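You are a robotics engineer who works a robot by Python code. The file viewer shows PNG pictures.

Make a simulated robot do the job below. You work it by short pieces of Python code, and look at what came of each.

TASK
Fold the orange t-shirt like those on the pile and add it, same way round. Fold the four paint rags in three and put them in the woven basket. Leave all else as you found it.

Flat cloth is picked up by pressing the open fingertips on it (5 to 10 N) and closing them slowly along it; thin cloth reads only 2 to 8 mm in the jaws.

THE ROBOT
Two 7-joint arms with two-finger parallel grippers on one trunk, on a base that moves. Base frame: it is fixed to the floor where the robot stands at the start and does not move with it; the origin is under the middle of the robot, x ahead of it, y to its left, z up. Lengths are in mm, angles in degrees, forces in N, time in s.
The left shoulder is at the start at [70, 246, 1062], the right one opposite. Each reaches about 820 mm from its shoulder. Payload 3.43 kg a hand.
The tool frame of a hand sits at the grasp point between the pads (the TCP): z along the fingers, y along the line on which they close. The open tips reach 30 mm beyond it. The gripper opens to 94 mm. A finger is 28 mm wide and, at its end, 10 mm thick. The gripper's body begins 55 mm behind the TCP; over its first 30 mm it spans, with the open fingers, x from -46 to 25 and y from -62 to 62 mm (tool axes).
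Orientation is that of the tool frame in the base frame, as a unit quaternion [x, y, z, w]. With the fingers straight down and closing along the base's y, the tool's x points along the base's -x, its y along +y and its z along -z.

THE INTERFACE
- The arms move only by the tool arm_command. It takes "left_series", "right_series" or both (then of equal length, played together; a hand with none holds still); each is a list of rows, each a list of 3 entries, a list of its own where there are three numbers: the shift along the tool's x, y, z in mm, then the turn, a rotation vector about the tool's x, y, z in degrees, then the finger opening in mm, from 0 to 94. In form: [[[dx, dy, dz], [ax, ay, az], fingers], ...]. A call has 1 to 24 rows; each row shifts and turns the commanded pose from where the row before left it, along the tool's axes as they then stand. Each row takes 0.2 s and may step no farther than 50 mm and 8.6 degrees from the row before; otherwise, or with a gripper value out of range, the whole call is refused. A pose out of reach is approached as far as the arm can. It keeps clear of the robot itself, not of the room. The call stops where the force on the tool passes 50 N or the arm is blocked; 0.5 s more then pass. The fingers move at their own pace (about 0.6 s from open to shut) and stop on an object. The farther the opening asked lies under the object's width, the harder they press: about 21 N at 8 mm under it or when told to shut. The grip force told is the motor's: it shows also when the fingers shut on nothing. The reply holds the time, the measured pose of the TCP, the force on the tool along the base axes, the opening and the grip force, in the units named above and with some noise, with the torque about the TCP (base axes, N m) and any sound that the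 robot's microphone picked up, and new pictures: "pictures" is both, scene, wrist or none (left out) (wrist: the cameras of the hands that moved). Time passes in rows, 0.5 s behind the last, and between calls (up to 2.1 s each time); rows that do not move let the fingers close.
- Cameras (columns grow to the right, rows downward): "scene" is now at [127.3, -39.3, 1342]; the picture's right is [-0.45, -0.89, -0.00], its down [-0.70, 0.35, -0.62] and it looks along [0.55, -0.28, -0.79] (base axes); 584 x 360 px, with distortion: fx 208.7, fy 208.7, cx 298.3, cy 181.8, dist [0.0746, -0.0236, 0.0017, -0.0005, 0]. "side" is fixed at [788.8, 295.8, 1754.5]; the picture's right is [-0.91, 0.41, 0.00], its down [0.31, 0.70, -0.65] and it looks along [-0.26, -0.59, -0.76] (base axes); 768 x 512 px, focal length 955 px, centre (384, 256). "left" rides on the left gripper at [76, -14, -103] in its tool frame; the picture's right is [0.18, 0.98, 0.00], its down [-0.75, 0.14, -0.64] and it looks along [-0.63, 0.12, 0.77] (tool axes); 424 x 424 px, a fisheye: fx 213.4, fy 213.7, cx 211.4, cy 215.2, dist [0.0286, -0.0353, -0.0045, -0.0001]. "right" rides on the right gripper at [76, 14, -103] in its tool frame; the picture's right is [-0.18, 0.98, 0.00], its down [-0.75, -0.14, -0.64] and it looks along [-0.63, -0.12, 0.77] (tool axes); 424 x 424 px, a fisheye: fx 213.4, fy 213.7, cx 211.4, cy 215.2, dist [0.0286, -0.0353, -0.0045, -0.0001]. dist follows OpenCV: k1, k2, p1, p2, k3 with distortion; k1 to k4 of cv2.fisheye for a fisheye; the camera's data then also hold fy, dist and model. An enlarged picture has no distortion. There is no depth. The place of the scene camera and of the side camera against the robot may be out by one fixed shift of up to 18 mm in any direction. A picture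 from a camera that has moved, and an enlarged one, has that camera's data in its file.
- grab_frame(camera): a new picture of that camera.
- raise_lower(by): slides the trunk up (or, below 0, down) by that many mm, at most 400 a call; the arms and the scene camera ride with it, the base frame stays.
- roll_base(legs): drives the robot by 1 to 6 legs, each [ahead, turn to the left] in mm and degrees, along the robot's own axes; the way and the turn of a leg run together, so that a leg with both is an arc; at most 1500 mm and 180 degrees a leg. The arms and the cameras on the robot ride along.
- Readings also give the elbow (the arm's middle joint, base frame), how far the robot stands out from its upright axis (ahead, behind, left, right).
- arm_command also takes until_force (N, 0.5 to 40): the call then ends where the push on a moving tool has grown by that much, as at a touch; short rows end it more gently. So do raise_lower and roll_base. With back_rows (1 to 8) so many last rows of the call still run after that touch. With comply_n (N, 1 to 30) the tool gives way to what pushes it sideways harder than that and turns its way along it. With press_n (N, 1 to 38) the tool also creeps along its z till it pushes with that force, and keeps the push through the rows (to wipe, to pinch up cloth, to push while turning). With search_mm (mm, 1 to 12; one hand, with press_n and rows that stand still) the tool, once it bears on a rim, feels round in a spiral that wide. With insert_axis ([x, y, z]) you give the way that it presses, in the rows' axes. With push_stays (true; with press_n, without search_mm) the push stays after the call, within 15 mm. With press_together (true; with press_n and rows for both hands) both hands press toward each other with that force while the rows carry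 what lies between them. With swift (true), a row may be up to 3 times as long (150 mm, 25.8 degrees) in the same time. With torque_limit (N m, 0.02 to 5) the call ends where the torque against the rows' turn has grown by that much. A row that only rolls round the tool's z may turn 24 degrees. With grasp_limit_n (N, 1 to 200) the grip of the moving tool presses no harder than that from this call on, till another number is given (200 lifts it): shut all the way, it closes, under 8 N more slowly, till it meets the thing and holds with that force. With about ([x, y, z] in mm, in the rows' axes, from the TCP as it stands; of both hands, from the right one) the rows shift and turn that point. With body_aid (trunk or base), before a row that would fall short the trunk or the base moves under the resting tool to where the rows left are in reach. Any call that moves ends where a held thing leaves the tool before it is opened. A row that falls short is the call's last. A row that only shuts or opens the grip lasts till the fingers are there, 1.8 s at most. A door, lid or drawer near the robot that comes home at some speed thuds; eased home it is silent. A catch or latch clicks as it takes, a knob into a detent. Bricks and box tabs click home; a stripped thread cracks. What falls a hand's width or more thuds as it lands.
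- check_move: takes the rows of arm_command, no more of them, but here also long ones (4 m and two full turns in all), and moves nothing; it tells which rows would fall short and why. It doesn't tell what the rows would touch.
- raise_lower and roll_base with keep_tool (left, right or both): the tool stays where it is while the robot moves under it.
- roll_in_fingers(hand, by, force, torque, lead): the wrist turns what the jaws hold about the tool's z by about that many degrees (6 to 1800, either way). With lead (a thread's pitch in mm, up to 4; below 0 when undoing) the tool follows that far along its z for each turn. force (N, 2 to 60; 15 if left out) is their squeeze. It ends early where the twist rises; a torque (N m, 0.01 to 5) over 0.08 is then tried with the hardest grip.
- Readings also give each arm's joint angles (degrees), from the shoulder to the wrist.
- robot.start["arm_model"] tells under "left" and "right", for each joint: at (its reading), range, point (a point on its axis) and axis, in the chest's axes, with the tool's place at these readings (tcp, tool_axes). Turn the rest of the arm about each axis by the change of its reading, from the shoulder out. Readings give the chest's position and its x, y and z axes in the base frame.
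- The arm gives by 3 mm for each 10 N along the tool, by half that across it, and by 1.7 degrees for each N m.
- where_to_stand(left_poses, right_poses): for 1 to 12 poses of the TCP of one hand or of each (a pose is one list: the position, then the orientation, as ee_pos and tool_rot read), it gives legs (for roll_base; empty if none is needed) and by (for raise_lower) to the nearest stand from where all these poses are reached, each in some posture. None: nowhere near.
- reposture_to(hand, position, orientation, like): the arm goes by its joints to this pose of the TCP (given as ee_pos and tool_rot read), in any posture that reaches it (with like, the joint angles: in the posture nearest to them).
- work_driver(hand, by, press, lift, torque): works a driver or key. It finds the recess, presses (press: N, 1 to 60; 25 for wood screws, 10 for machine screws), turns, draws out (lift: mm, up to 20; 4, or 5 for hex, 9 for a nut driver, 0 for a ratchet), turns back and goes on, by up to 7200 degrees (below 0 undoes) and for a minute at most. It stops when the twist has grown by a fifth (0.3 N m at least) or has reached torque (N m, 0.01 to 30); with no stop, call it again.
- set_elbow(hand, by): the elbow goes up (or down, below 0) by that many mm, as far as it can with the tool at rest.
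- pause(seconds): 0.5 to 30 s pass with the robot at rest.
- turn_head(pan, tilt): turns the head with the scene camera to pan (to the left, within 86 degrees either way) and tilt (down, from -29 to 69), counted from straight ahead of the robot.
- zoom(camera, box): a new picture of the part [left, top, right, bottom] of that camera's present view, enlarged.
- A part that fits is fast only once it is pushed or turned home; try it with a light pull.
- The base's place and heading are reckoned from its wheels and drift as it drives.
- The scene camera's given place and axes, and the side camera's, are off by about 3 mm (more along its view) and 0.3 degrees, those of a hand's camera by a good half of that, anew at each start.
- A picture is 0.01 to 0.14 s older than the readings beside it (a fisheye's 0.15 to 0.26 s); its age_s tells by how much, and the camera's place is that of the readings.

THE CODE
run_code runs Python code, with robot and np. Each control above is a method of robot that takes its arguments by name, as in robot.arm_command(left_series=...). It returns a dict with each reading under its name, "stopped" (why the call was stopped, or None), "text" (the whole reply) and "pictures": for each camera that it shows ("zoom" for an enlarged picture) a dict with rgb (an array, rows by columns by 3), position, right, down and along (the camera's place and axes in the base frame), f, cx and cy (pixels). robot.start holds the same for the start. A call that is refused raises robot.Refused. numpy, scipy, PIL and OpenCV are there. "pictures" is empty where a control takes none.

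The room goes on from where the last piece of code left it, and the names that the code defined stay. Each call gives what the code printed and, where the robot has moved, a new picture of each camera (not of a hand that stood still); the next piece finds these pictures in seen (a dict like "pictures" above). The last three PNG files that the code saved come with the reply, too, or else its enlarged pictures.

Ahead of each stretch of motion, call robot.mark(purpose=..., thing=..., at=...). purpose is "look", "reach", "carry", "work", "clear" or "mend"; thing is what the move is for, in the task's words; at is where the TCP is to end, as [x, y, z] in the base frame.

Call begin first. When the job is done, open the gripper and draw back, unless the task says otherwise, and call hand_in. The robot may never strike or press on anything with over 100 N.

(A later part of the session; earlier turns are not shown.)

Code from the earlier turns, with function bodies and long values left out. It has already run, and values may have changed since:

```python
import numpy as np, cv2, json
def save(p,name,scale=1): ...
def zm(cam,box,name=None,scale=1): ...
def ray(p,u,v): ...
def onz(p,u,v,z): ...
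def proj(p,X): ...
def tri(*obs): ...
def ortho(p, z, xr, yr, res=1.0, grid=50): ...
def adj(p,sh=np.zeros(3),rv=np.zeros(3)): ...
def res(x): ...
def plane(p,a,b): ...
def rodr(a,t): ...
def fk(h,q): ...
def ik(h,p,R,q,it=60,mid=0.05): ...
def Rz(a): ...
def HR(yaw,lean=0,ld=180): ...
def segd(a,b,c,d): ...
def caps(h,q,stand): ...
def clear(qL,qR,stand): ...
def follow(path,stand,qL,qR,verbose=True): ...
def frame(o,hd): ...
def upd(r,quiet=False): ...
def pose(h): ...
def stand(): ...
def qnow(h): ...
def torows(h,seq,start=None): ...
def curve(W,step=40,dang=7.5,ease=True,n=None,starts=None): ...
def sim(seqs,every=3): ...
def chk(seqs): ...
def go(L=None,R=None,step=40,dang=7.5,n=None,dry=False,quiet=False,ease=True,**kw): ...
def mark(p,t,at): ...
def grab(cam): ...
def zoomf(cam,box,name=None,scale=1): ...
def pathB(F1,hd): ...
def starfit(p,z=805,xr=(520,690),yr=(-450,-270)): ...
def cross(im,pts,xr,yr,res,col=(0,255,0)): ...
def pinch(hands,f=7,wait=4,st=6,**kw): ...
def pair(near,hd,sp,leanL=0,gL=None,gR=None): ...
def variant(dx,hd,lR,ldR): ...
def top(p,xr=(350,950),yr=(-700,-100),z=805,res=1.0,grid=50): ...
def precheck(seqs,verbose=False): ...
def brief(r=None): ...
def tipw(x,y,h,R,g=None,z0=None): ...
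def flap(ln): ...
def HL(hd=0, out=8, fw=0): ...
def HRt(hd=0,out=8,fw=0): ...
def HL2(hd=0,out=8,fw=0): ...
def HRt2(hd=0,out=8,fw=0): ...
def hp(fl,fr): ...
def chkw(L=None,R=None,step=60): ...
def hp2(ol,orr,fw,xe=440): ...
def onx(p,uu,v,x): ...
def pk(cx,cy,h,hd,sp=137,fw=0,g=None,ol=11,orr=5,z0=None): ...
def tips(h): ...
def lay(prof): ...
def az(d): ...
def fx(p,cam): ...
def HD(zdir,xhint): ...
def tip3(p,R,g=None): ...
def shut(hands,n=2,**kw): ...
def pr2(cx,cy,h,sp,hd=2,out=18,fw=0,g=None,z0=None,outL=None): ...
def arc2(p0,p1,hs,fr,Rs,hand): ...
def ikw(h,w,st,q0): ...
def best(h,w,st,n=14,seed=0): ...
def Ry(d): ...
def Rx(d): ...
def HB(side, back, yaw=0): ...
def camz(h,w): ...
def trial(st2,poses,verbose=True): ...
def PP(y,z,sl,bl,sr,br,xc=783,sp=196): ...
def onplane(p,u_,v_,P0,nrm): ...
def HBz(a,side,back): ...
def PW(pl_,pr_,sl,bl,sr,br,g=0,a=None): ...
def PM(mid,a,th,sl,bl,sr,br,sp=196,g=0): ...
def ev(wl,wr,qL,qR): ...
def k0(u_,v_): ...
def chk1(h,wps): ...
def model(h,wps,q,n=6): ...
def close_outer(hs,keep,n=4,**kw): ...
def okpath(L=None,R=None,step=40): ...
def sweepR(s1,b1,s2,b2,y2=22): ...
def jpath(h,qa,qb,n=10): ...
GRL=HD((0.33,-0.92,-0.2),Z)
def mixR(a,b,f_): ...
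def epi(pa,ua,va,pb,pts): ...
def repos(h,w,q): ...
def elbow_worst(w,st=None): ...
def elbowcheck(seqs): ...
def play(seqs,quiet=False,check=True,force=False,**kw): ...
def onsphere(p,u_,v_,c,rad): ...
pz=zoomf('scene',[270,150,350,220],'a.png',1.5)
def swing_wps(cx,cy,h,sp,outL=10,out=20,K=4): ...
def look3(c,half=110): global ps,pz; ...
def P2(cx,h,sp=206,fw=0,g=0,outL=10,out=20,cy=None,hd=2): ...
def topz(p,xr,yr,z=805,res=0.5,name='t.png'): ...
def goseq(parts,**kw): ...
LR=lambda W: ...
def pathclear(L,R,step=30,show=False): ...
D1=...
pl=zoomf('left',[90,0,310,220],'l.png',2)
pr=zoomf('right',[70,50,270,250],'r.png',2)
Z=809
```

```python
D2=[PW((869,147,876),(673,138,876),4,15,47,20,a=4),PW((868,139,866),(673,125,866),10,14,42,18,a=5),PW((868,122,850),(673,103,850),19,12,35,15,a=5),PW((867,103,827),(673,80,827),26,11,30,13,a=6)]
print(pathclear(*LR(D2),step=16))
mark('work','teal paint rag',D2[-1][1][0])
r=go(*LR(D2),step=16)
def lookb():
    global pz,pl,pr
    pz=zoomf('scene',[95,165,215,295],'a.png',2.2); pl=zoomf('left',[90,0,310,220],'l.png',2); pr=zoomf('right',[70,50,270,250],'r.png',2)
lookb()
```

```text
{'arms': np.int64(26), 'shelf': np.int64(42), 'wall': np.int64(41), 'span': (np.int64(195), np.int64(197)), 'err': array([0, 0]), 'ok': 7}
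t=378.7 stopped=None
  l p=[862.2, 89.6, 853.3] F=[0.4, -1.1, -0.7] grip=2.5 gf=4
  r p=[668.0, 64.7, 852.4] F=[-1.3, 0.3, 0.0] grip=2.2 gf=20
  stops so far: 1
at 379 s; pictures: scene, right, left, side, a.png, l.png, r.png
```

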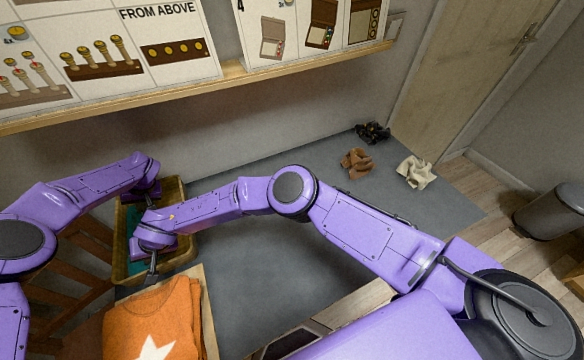

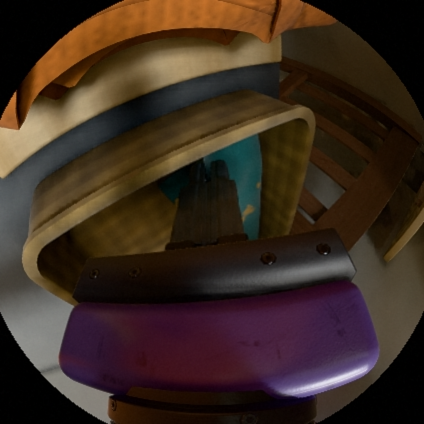

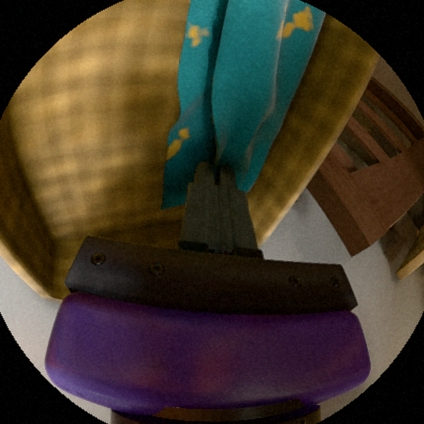

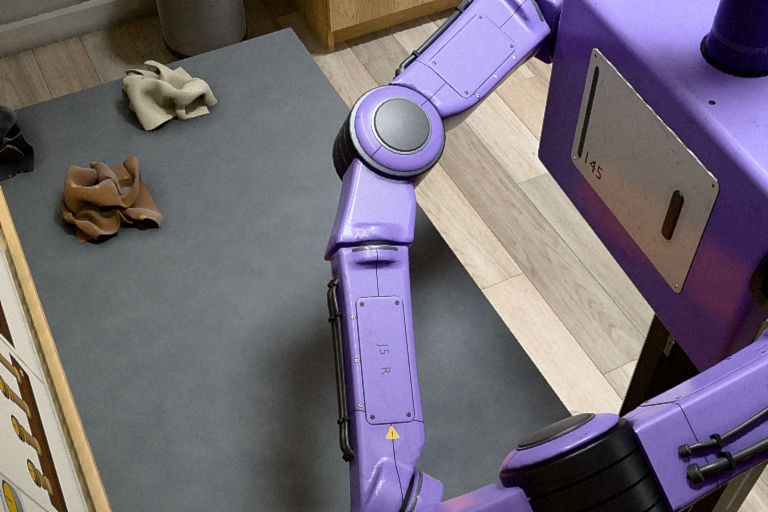

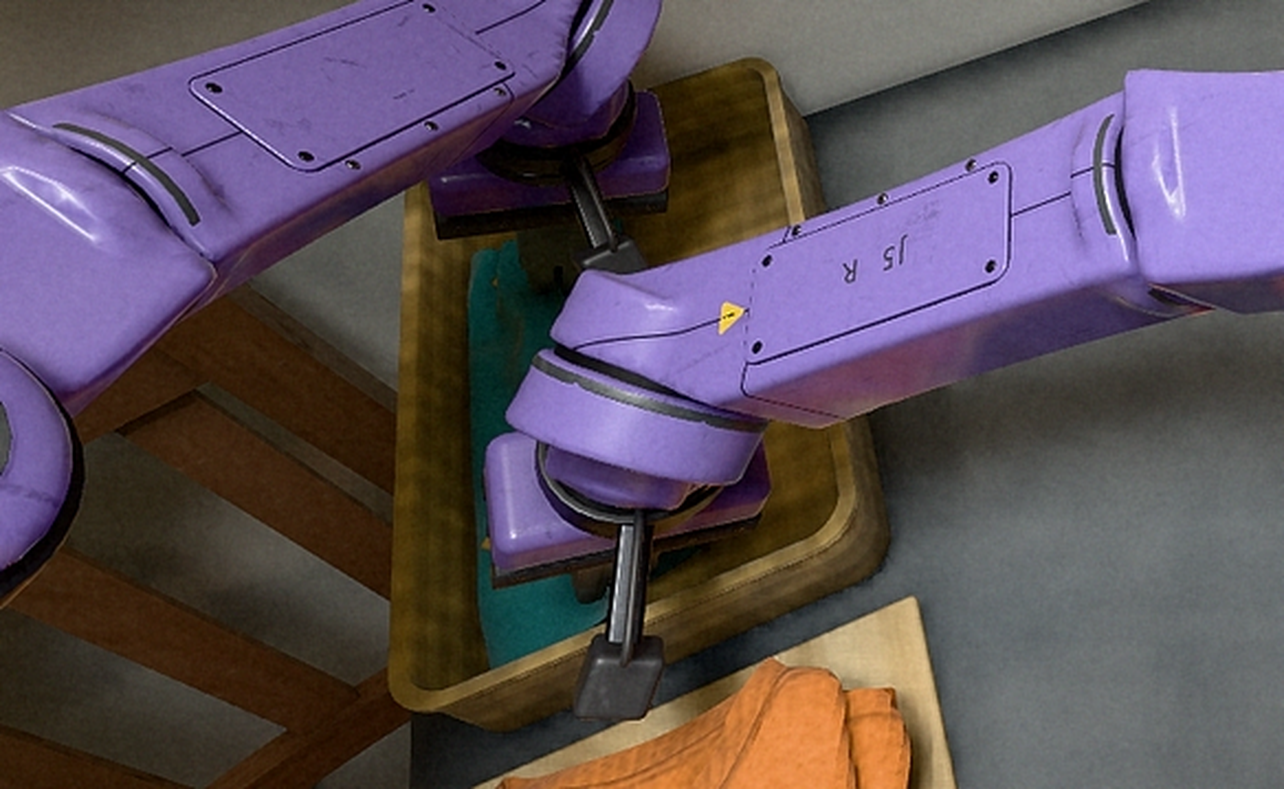

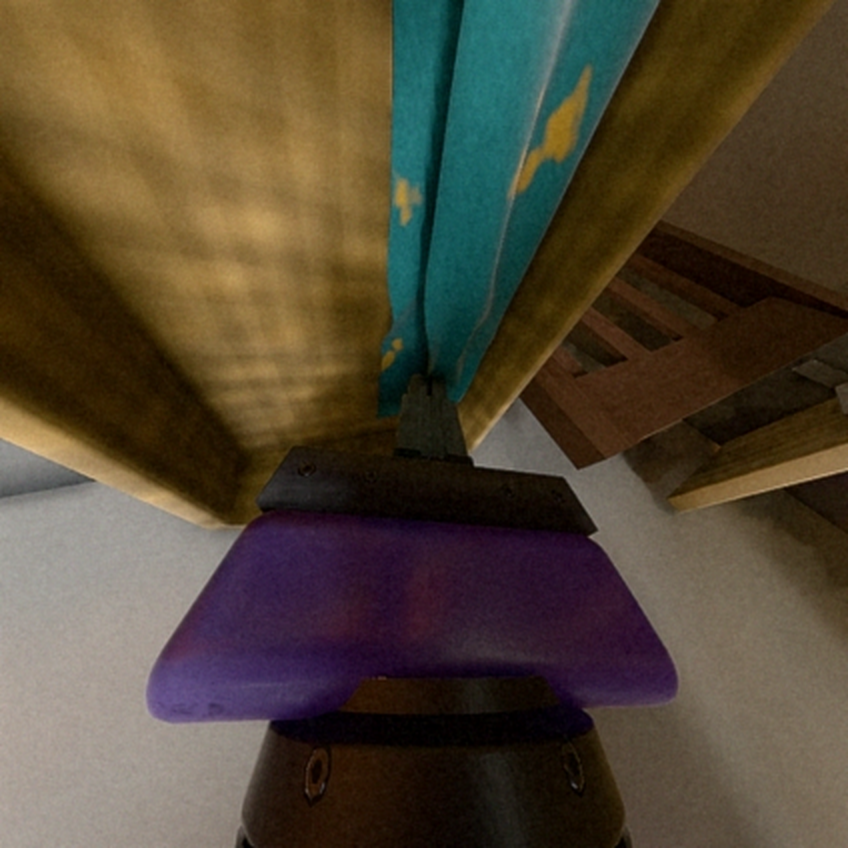

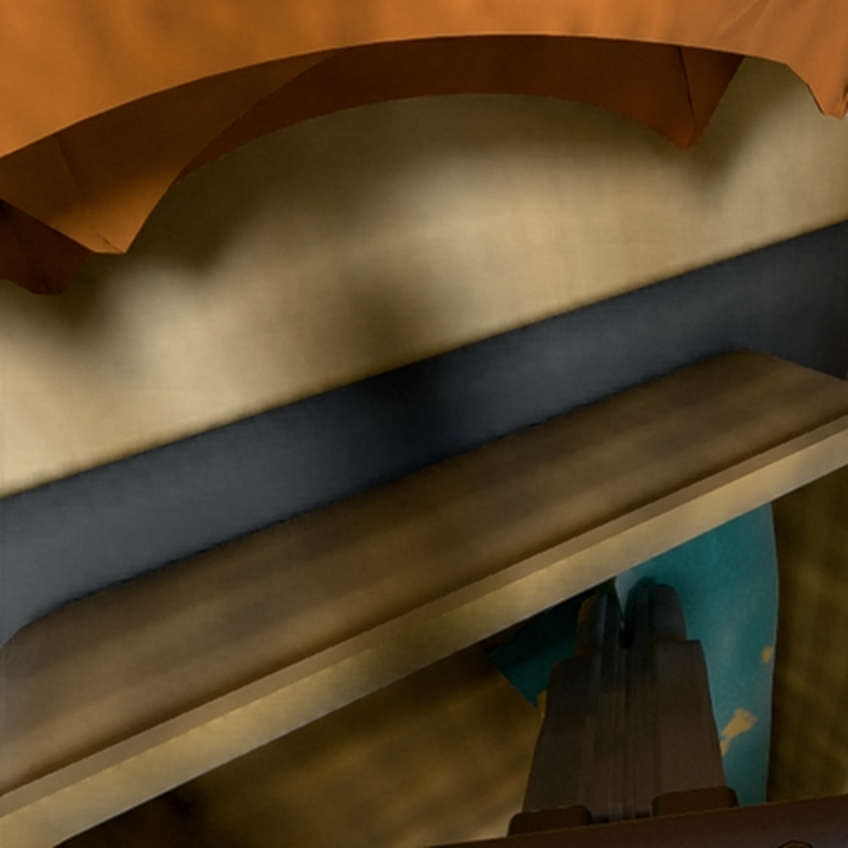

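```python
for v,(ub,us,uf) in {300:(388,425,510),190:(390,435,565),100:(391,449,610),2:(392,462,658)}.items():
    print(v,'bottom',onz(pl,ub/2,v/2,809).round(),'spine',[onz(pl,us/2,v/2,z).round() for z in (822,835)],'fold',[onz(pl,uf/2,v/2,z).round() for z in (818,826)])
print('near bottom',onz(pr,487/2,655/2,809).round(),'near fold',onz(pr,775/2,560/2,820).round(),onz(pr,770/2,780/2,820).round(),'spine',onz(pr,615/2,580/2,828).round())
print(tips('left'),tips('right'))
```

```text
300 bottom [814.  72. 809.] spine [array([806.,  87., 822.]), array([802.,  80., 835.])] fold [array([799., 151., 818.]), array([797., 142., 826.])]
190 bottom [775.  67. 809.] spine [array([770.,  79., 822.]), array([770.,  73., 835.])] fold [array([752., 147., 818.]), array([753., 139., 826.])]
100 bottom [756.  64. 809.] spine [array([752.,  78., 822.]), array([755.,  72., 835.])] fold [array([729., 146., 818.]), array([732., 137., 826.])]
2 bottom [742.  62. 809.] spine [array([739.,  76., 822.]), array([743.,  70., 835.])] fold [array([712., 144., 818.]), array([716., 136., 826.])]
near bottom [672.  45. 809.] near fold [675. 133. 820.] [796. 145. 820.] spine [652.  75. 828.]
[866.51795039 103.02260444 826.82002654] [673.13616343  79.93390512 827.07120295]
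at 379 s; pictures: none, as the robot has not moved
```

```python
E0=[PW((867,98,824),(673,69,824),27,11,29,13,a=6)]
E1=[PW((867,97,824),(673,68,824),27,11,29,13,g=15,a=6)]
E2=[PW((867,92,826),(673,63,826),26,11,27,13,g=16,a=6),PW((866,78,838),(673,50,838),23,12,26,14,g=18,a=6),PW((864,66,870),(674,38,870),20,16,28,18,g=24,a=5),PW((860,60,905),(675,26,905),18,22,32,22,g=30,a=4)]
mark('clear','teal paint rag',E2[-1][1][0])
sq=goseq([LR(E0)+(20,1),LR(E1)+(20,1),LR(E2)+(20,None)],dry=True)
r=play(sq)
lookb()
```

```text
t=381.1 stopped=None
  l p=[849.7, 50.3, 931.3] F=[-0.3, 0.1, -2.0] grip=29.4 gf=0
  r p=[664.1, 10.2, 927.8] F=[-1.8, -0.5, -0.8] grip=30.1 gf=0
  stops so far: 1
at 381 s; pictures: scene, right, left, side, a.png, l.png, r.png
```

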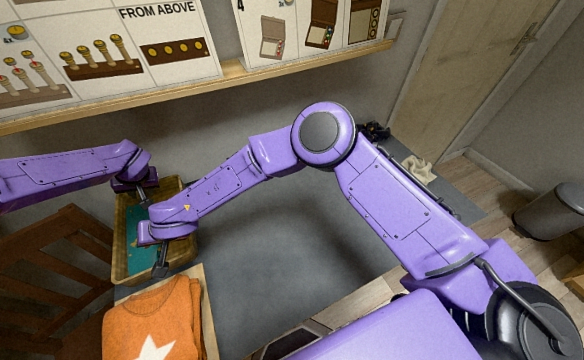

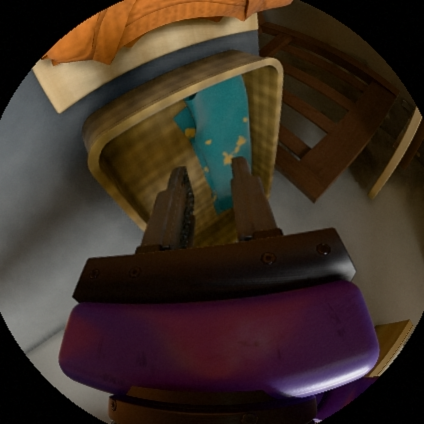

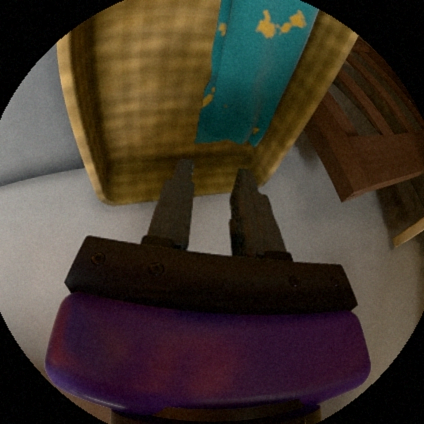

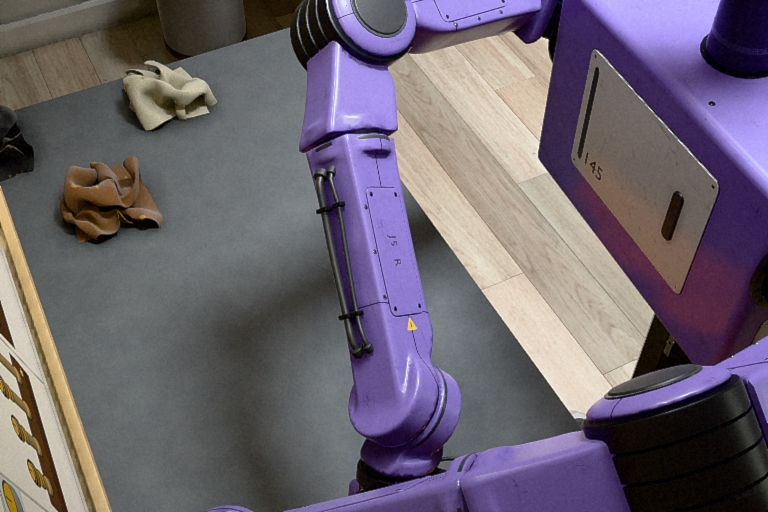

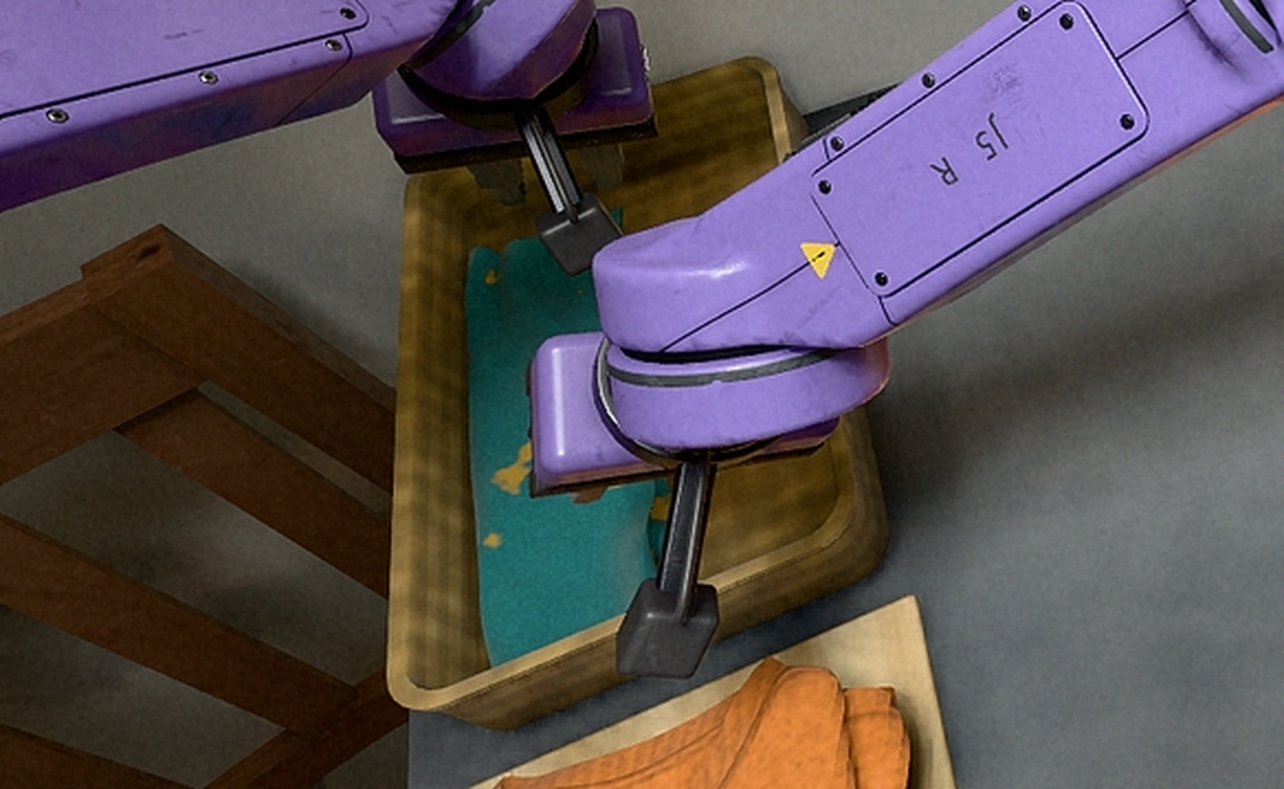

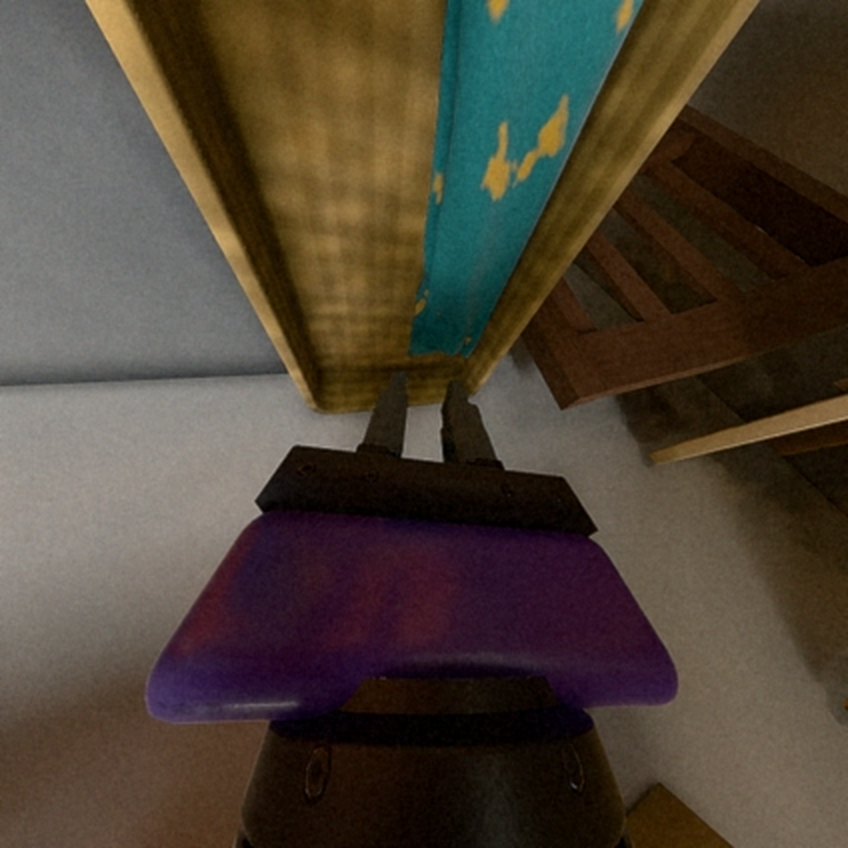

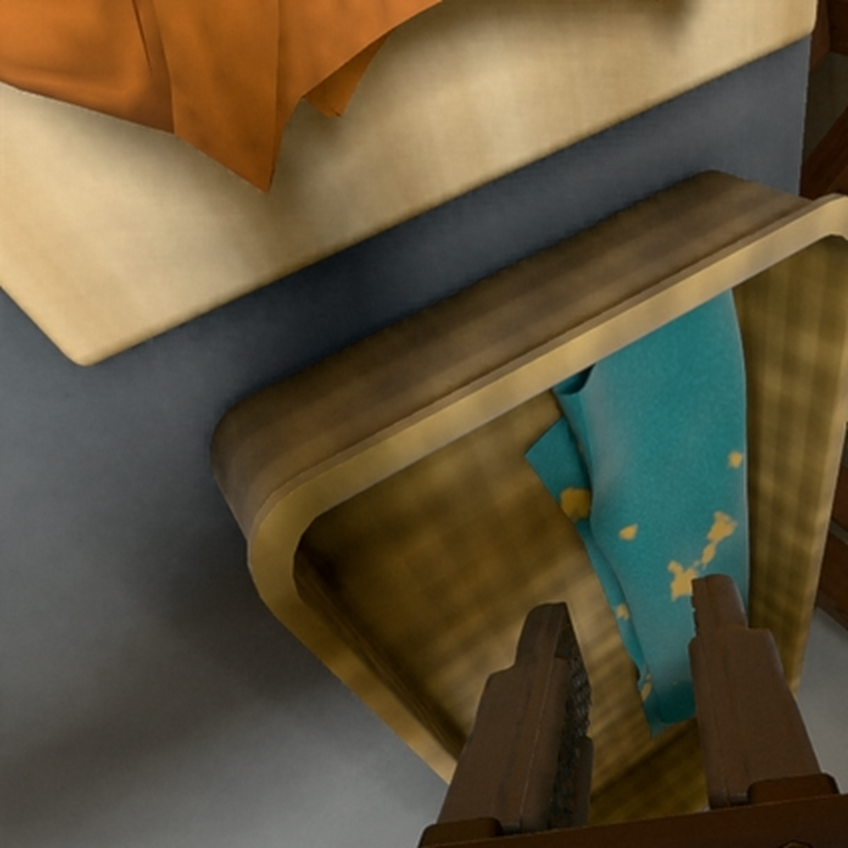

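```python
ps=zoomf('side',[45,140,180,255],'b.png',1.6)
print(np.degrees(qnow('left')).round(),np.degrees(qnow('right')).round())
for args in [(46,32,36,30),(40,28,30,26),(50,34,44,32)]:
    R_=sweepR(*args)+[tipw(717,-642,70,HR(15),40)]
    print(args,okpath(None,R_))
Lw=[tip3((800,0,960),HBz(20,16,28),36),tip3((700,-150,985),mixR(HBz(20,16,28),GRL,.55),40),tip3((612,-280,980),GRL,40)]
print(okpath(Lw,None))
```

```text
[ 117.   16.   30.   75.   86.   60. -144.] [108. -10.  57.  84.  75.  30. -80.]
(46, 32, 36, 30) 20
(40, 28, 30, 26) 19
(50, 34, 44, 32) 20
0
at 381 s; pictures: scene, side, b.png
```

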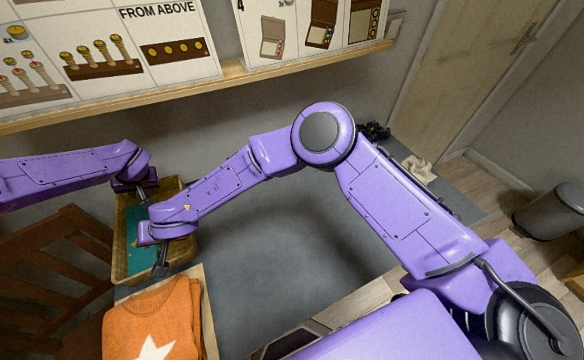

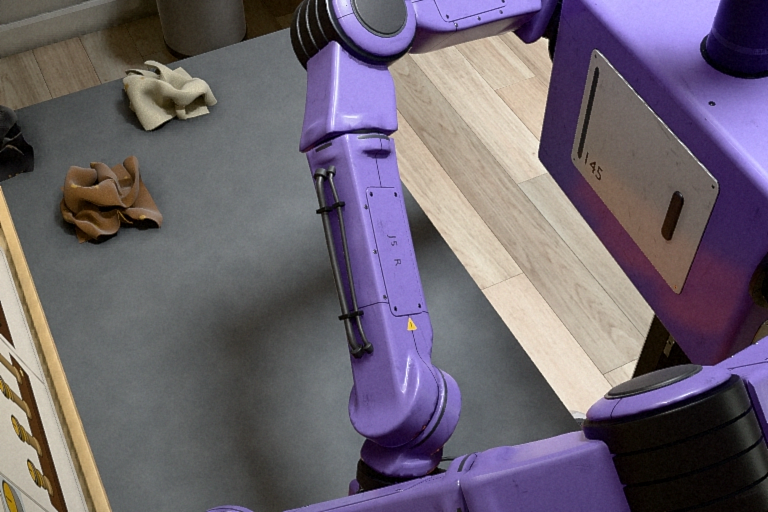

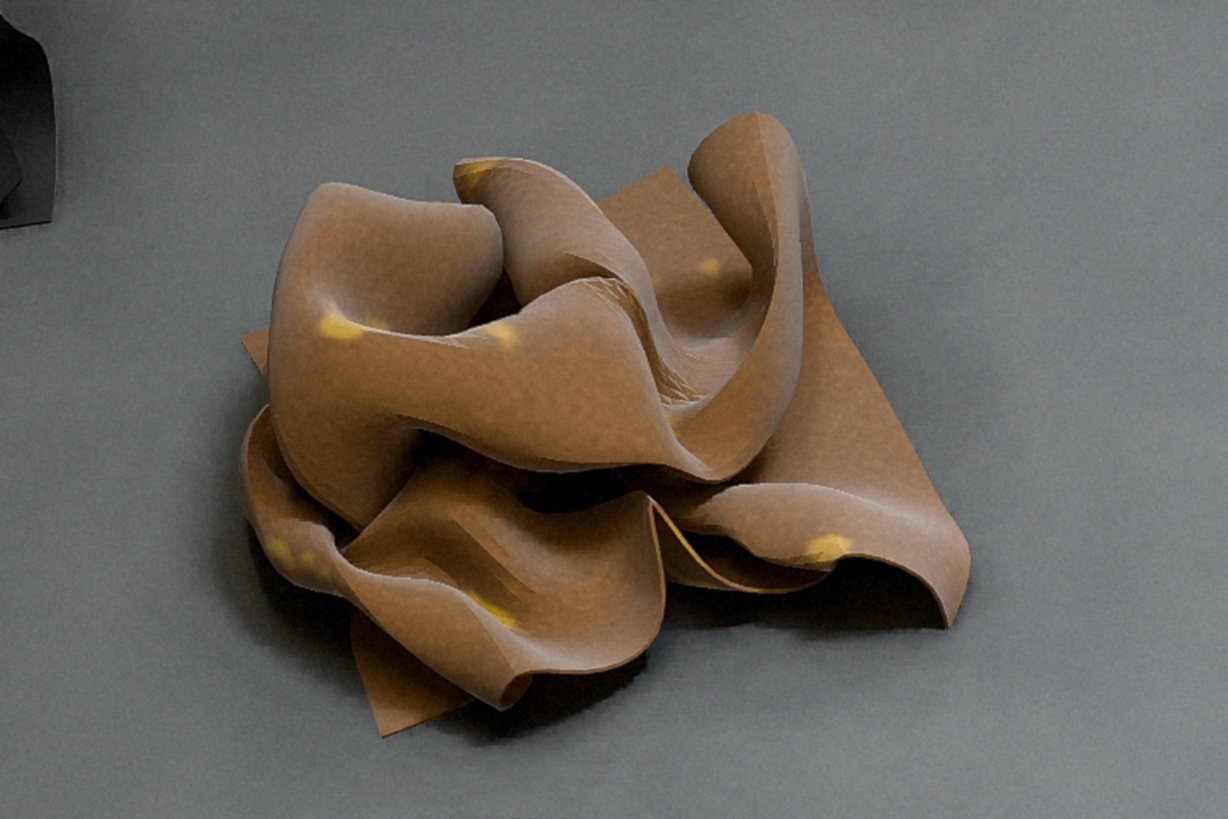

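```python
chkw(Lw,None)
q=model('left',Lw,qnow('left'))
cands={
'a':[tip3((810,-10,965),HBz(15,10,34),36),tip3((720,-130,990),HBz(50,-12,34),40),tip3((650,-220,990),HD((.3,-.65,-.7),np.array([0,-1,1.])),40),tip3((612,-280,980),GRL,40)],
'b':[tip3((800,0,960),HBz(25,4,28),36),tip3((720,-110,980),HBz(70,-4,5),40),tip3((650,-220,985),HD((.2,-.62,-.75),np.array([0,-1,1.])),40),tip3((612,-280,980),GRL,40)],
'c':[tip3((800,0,965),HBz(20,0,40),36),tip3((720,-120,990),HBz(45,-10,58),40),tip3((612,-280,980),GRL,40)],
}
for k,v in cands.items():
    print(k,okpath(v,None),elbowcheck(curve({'left':v},40,7.5,True))[1]); model('left',v,qnow('left'))
```

```text
left hand would fall short: row 14, 15, 16, 17, 18, 19, 20, 21, 22 (row 14: the arm would meet the other arm; short by 12.0 mm and 6.0 degrees; the last pose is in reach with the trunk moved by -300.0 mm; with body_aid the robot looks for a place from which the rows are in reach)
   at {'left': array([ 702., -130., 1010.])}
   [789. -12. 985.] 0 [ 126   14   36   90   77   74 -119]
   [ 699. -134. 1010.] 0 [106  43  70 102 102  61 -85]
   [ 602. -252.  986.] 0 [ 46  46 106 125  32  18  16]
a 0 [196, 203, 205, 199, 187, 171, 155, 141, 130, 136, 144, 154, 165, 177, 189, 201, 212, 223, 232, 239, 246, 250, 250, 248, 244, 241]
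   [795. -19. 989.] 0 [ 129   18   35   97   70   63 -110]
   [ 705. -140. 1014.] 0 [126  10  54 103  62  88 -63]
   [ 641. -201. 1011.] 0 [ 95  47  80 123  63  45  -9]
   [ 602. -252.  986.] 0 [ 54  47  98 125  19  15  34]
b 0 [196, 203, 209, 210, 203, 195, 187, 180, 174, 170, 168, 178, 188, 198, 208, 217, 225, 233, 239, 243, 245, 245, 243, 241]
   [788.  -8. 986.] 0 [ 127   22   37   95   76   66 -108]
   [ 717. -112. 1010.] 0 [120  23  57  93  87  84 -73]
   [ 644. -201. 1008.] 0 [102  43  74 118  79  45 -19]
   [ 602. -252.  986.] 0 [ 54  47  99 125  19  15  34]
c 0 [201, 215, 227, 234, 230, 208, 174, 136, 104, 99, 101, 104, 110, 117, 126, 136, 147, 158, 170, 182, 193, 204, 214, 223, 230, 236, 239, 241, 241]
   [782.  -7. 988.] 0 [132  23  33 107  57  58 -88]
   [ 700. -136. 1006.] 0 [126  -4  48 103  46 104 -61]
   [ 602. -252.  986.] 0 [ 50  47 102 125  26  16  24]
at 381 s; pictures: scene, side
```

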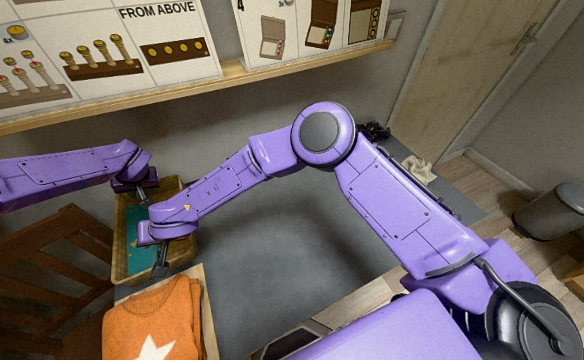

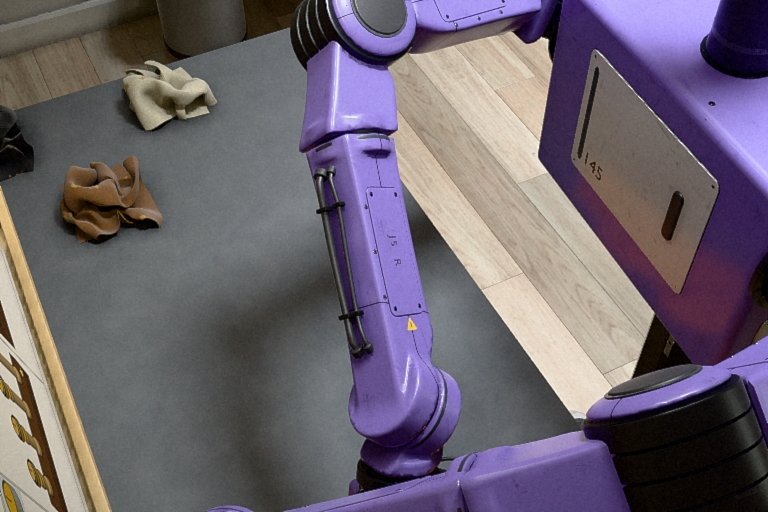

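```python
R_=sweepR(40,28,30,26)+[tipw(712,-636,62,HR(15),40)]
Lw=[tip3((835,35,945),HBz(10,16,26),34),tip3((785,-15,965),HBz(24,12,28),36),tip3((700,-150,985),mixR(HBz(20,16,28),GRL,.55),40),tip3((612,-280,980),GRL,40)]
print(pathclear(Lw,R_,40,True)); print(elbowcheck(curve({'left':Lw,'right':R_},40,7.5,True)))
```

```text
[854.  54. 917.] [675.  11. 916.] (32, 45, 74, 184, 0, 0) [109.  -6.  58.  89.  65.  31. -72.]
[842.  42. 937.] [676. -17. 936.] (29, 44, 87, 177, 0, 0) [110.   2.  59.  98.  50.  32. -59.]
[828.  28. 949.] [674. -53. 949.] (29, 52, 102, 174, 0, 0) [111.  10.  59. 106.  46.  31. -59.]
[812.  13. 956.] [669. -94. 958.] (34, 63, 117, 179, 0, 0) [119.  15.  54. 110.  61.  22. -72.]
[797.  -2. 961.] [ 663. -135.  963.] (44, 74, 129, 189, 0, 0) [ 127.   18.   46.  114.   90.   14. -100.]
[785. -15. 965.] [ 660. -171.  965.] (52, 83, 139, 199, 0, 0) [ 121.   30.   52.  115.   99.   25. -130.]
[773. -30. 967.] [ 660. -200.  964.] (62, 80, 143, 204, 0, 0) [ 119.   36.   54.  116.   98.   32. -137.]
[763. -44. 969.] [ 661. -226.  963.] (74, 78, 146, 209, 0, 0) [ 117.   41.   55.  117.   97.   37. -144.]
[754. -58. 971.] [ 662. -251.  961.] (89, 76, 148, 214, 0, 0) [ 116.   46.   57.  117.   96.   43. -149.]
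[745. -72. 973.] [ 664. -274.  959.] (105, 75, 150, 218, 0, 0) [ 114.   49.   58.  116.   95.   47. -155.]
[737. -85. 975.] [ 667. -295.  956.] (123, 75, 153, 223, 0, 0) [ 113.   52.   60.  115.   94.   52. -160.]
[730. -98. 978.] [ 669. -317.  953.] (141, 75, 155, 228, 0, 0) [ 112.   54.   60.  114.   93.   56. -164.]
[ 722. -112.  980.] [ 672. -338.  950.] (160, 77, 159, 234, 0, 0) [ 112.   56.   61.  113.   93.   59. -169.]
[ 714. -126.  982.] [ 675. -360.  946.] (177, 81, 164, 240, 0, 8) [ 112.   58.   60.  113.   90.   61. -169.]
[ 706. -140.  984.] [ 678. -383.  943.] (209, 88, 171, 248, 0, 27) [ 125.   58.   45.  113.   94.   57. -169.]
[ 697. -155.  986.] [ 681. -409.  939.] (223, 98, 179, 258, 0, 41) [ 131.   58.   38.  113.   94.   57. -169.]
[ 687. -170.  987.] [ 684. -435.  933.] (239, 111, 189, 270, 0, 58) [ 138.   57.   30.  112.   94.   56. -169.]
[ 678. -186.  987.] [ 687. -462.  926.] (241, 128, 201, 283, 0, 63) [ 145.   48.   16.  111.  104.   47. -169.]
[ 668. -201.  987.] [ 691. -490.  918.] (250, 148, 214, 298, 0, 72) [ 146.   46.   12.  109.  104.   46. -169.]
[ 657. -217.  987.] [ 695. -517.  909.] (259, 169, 229, 313, 0, 78) [ 146.   44.    9.  107.  104.   44. -169.]
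[ 647. -232.  986.] [ 699. -546.  899.] (267, 167, 245, 330, 0, 83) [ 146.   42.    6.  105.  104.   43. -169.]
[ 636. -248.  985.] [ 703. -574.  888.] (276, 166, 241, 347, 0, 87) [ 144.   40.    3.  102.  104.   41. -169.]
[ 625. -263.  983.] [ 707. -604.  877.] (286, 164, 237, 366, 0, 90) [ 142.   38.    1.   99.  104.   40. -169.]
[ 616. -275.  981.] [ 710. -626.  868.] (294, 163, 233, 381, 0, 93) [ 140.   37.   -0.   97.  104.   38. -169.]
[ 612. -280.  980.] [ 712. -636.  864.] (299, 163, 232, 388, 0, 94) [ 139.   36.   -1.   95.  104.   38. -169.]
{'arms': np.int64(29), 'shelf': np.int64(44), 'wall': np.int64(74), 'span': (np.int64(174), np.int64(388)), 'err': array([ 0, 94]), 'ok': 25}
([120, 122, 120, 117, 113, 109, 123, 138, 152, 165, 178, 191, 203, 214, 224, 234, 242, 249, 254, 258, 258, 255, 254, 247, 242], [194, 200, 201, 197, 193, 186, 187, 189, 193, 197, 202, 208, 215, 222, 229, 236, 242, 248, 253, 256, 257, 255, 250, 245, 241])
at 381 s; pictures: scene, side
```

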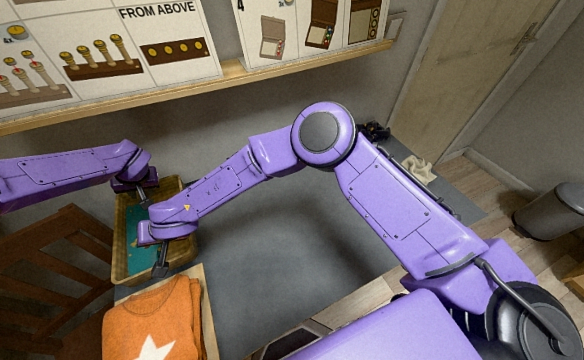

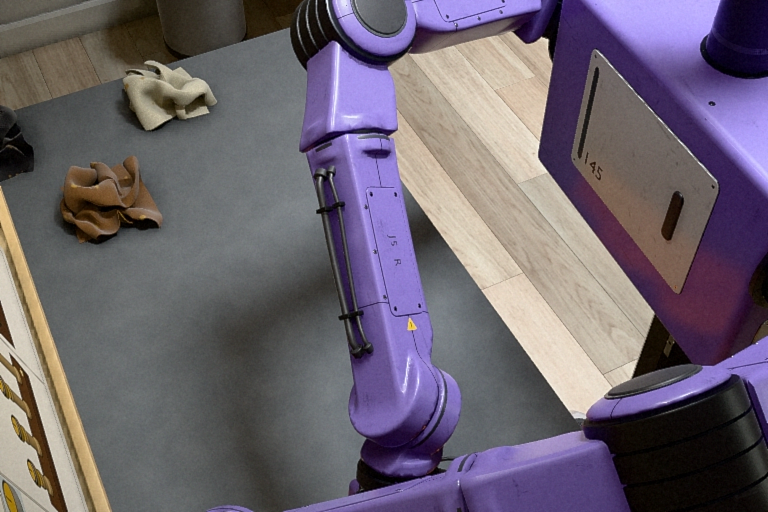

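```python
R_=sweepR(44,31,34,29)+[tipw(712,-636,62,HR(15),40)]
print(okpath(Lw,R_,42))
mark('reach','brown paint rag',R_[-1][0])
r=go(Lw,R_,step=42)
print(np.degrees(qnow('left')).round(),np.degrees(qnow('right')).round())
pz=zoomf('scene',[95,165,215,295],'a.png',2.2); pr=zoomf('right',[120,60,320,260],'r.png',2); ps=zoomf('side',[45,120,220,255],'b.png',1.3)
```

```text
25
t=387.2 stopped=None
  l p=[601.6, -251.1, 988.1] F=[-0.2, 2.4, -3.0] grip=40.3 gf=0
  r p=[710.2, -636.3, 892.6] F=[-0.5, -0.1, -0.3] grip=41.2 gf=0
  stops so far: 1
[ 89.  44.  64. 125. 140. -20. -51.] [123.   9. -21.  81.  33. -52. -37.]
at 387 s; pictures: scene, right, left, side, a.png, r.png, b.png
```

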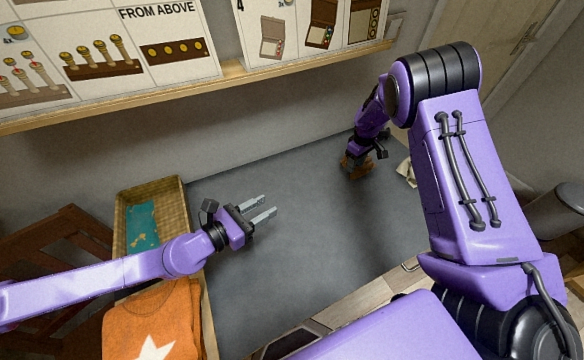

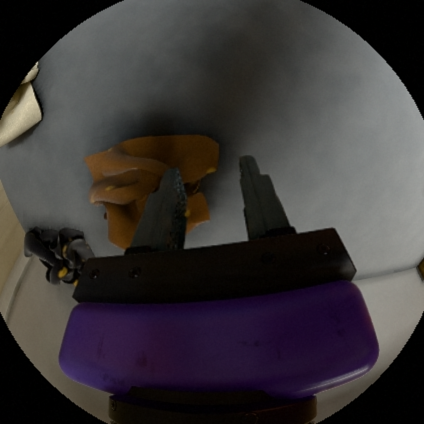

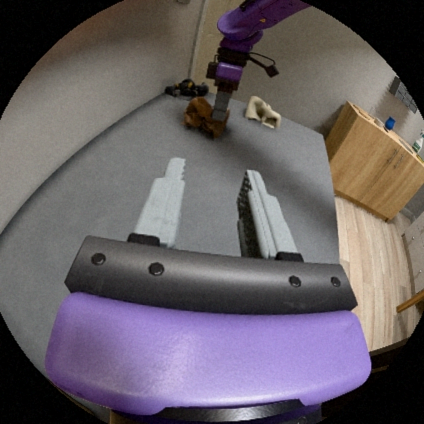

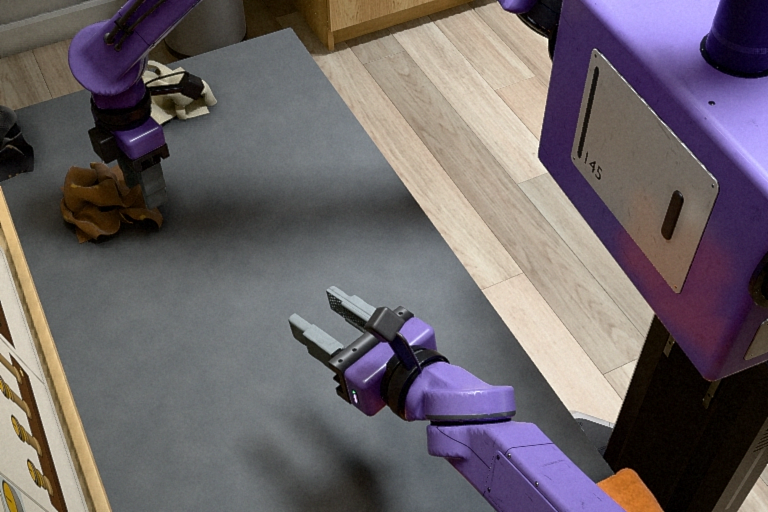

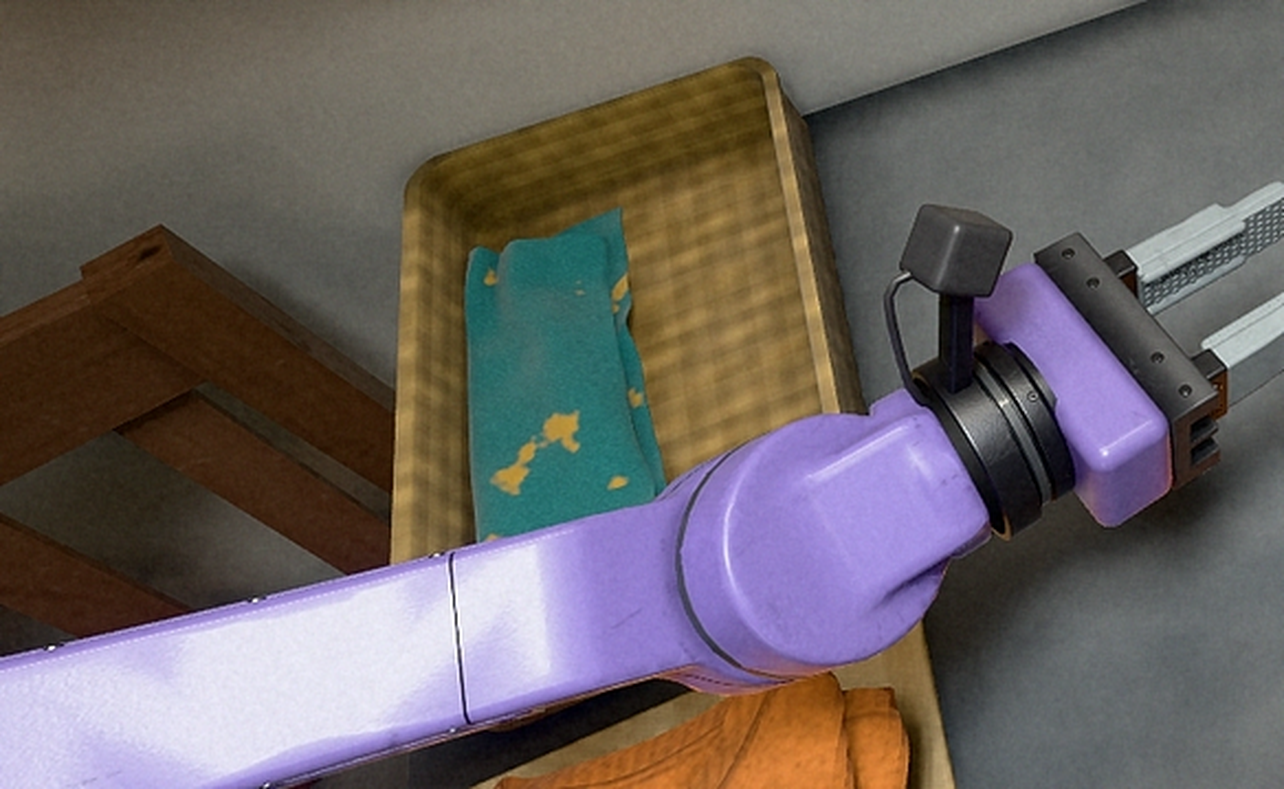

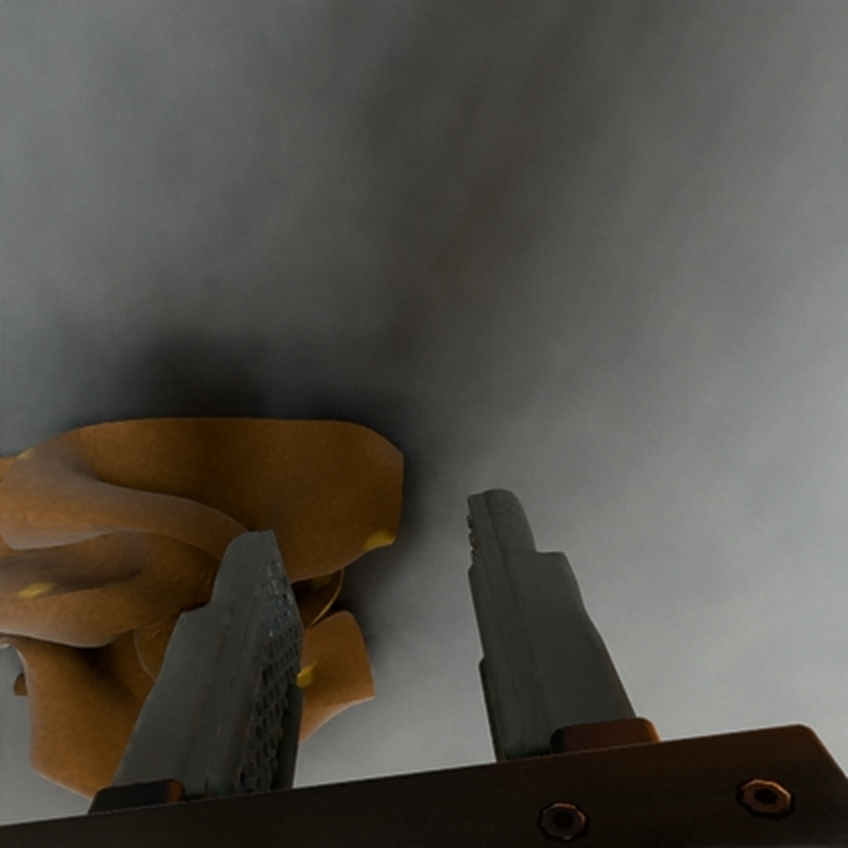

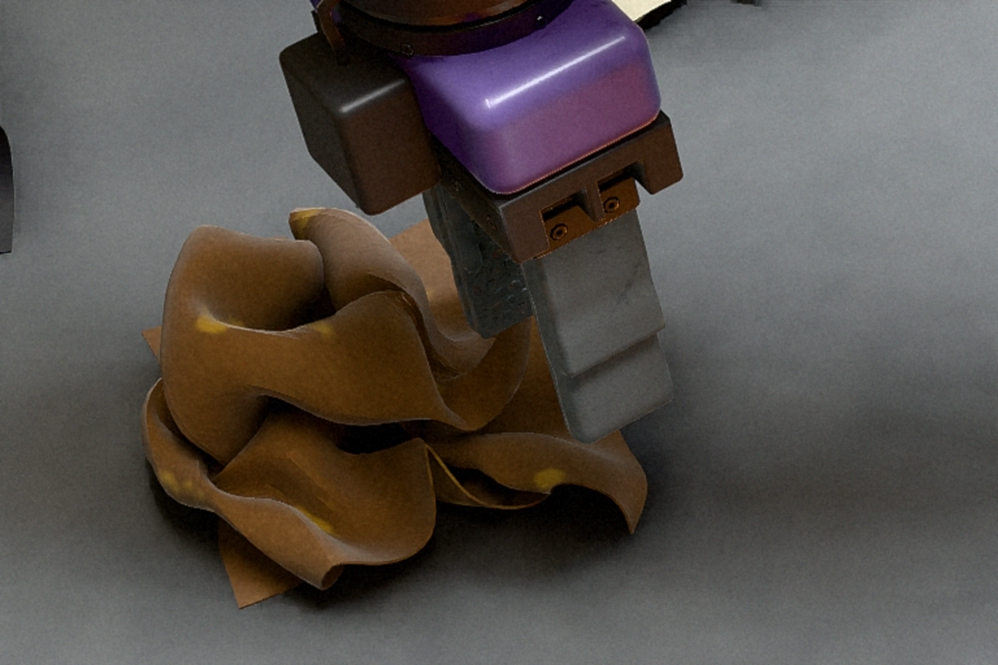

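```python
print('tip',tri((ps,632/1.3,533/1.3),(pr,403/2,455/2)),onz(ps,632/1.3,533/1.3,803).round(),onz(pr,403/2,455/2,803).round())
print('spot',tri((ps,548/1.3,478/1.3),(pr,378/2,540/2)))
print('far corner', onz(ps,238/1.3,607/1.3,803).round())
for uv in [(355,424),(300,419),(200,417),(100,423)]:
    print(uv,epi(pr,uv[0]/2,uv[1]/2,ps,[(632/1.3,533/1.3),(647/1.3,485/1.3),(640/1.3,460/1.3),(622/1.3,432/1.3),(540/1.3,290/1.3)]))
```

```text
tip (array([ 706.4, -629. ,  803.2]), [0.1, 0.1]) [ 706. -629.  803.] [ 706. -629.  803.]
spot (array([ 723. , -635.6,  825.9]), [0.7, 0.7])
far corner [ 811. -646.  803.]
(355, 424) (array([ 698. , -643.5,  804.5]), 0.0)
(300, 419) (array([ 697.9, -659. ,  804. ]), 0.0)
(200, 417) (array([ 700.5, -687.7,  800.1]), 0.2)
(100, 423) (array([ 703.7, -715.6,  802.8]), 0.1)
at 387 s; pictures: none, as the robot has not moved
```

```python
w=tipw(713,-641,5,HR(20),38)
mark('reach','brown paint rag',w[0])
r=go(None,[w],step=22,quiet=True)
r=pinch(['right'],f=6,wait=2)
pr=zoomf('right',[140,90,280,230],'r.png',2); ps=zoomf('side',[80,150,220,255],'b.png',1.3)
```

```text
t=396.6 stopped=None
  l p=[601.0, -250.8, 988.3] F=[0.1, 2.3, -2.8] grip=40.3 gf=0
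  r p=[714.3, -642.2, 831.9] F=[-0.7, -1.3, 6.3] grip=2.5 gf=2
  stops so far: 1
at 397 s; pictures: scene, right, side, r.png, b.png
```

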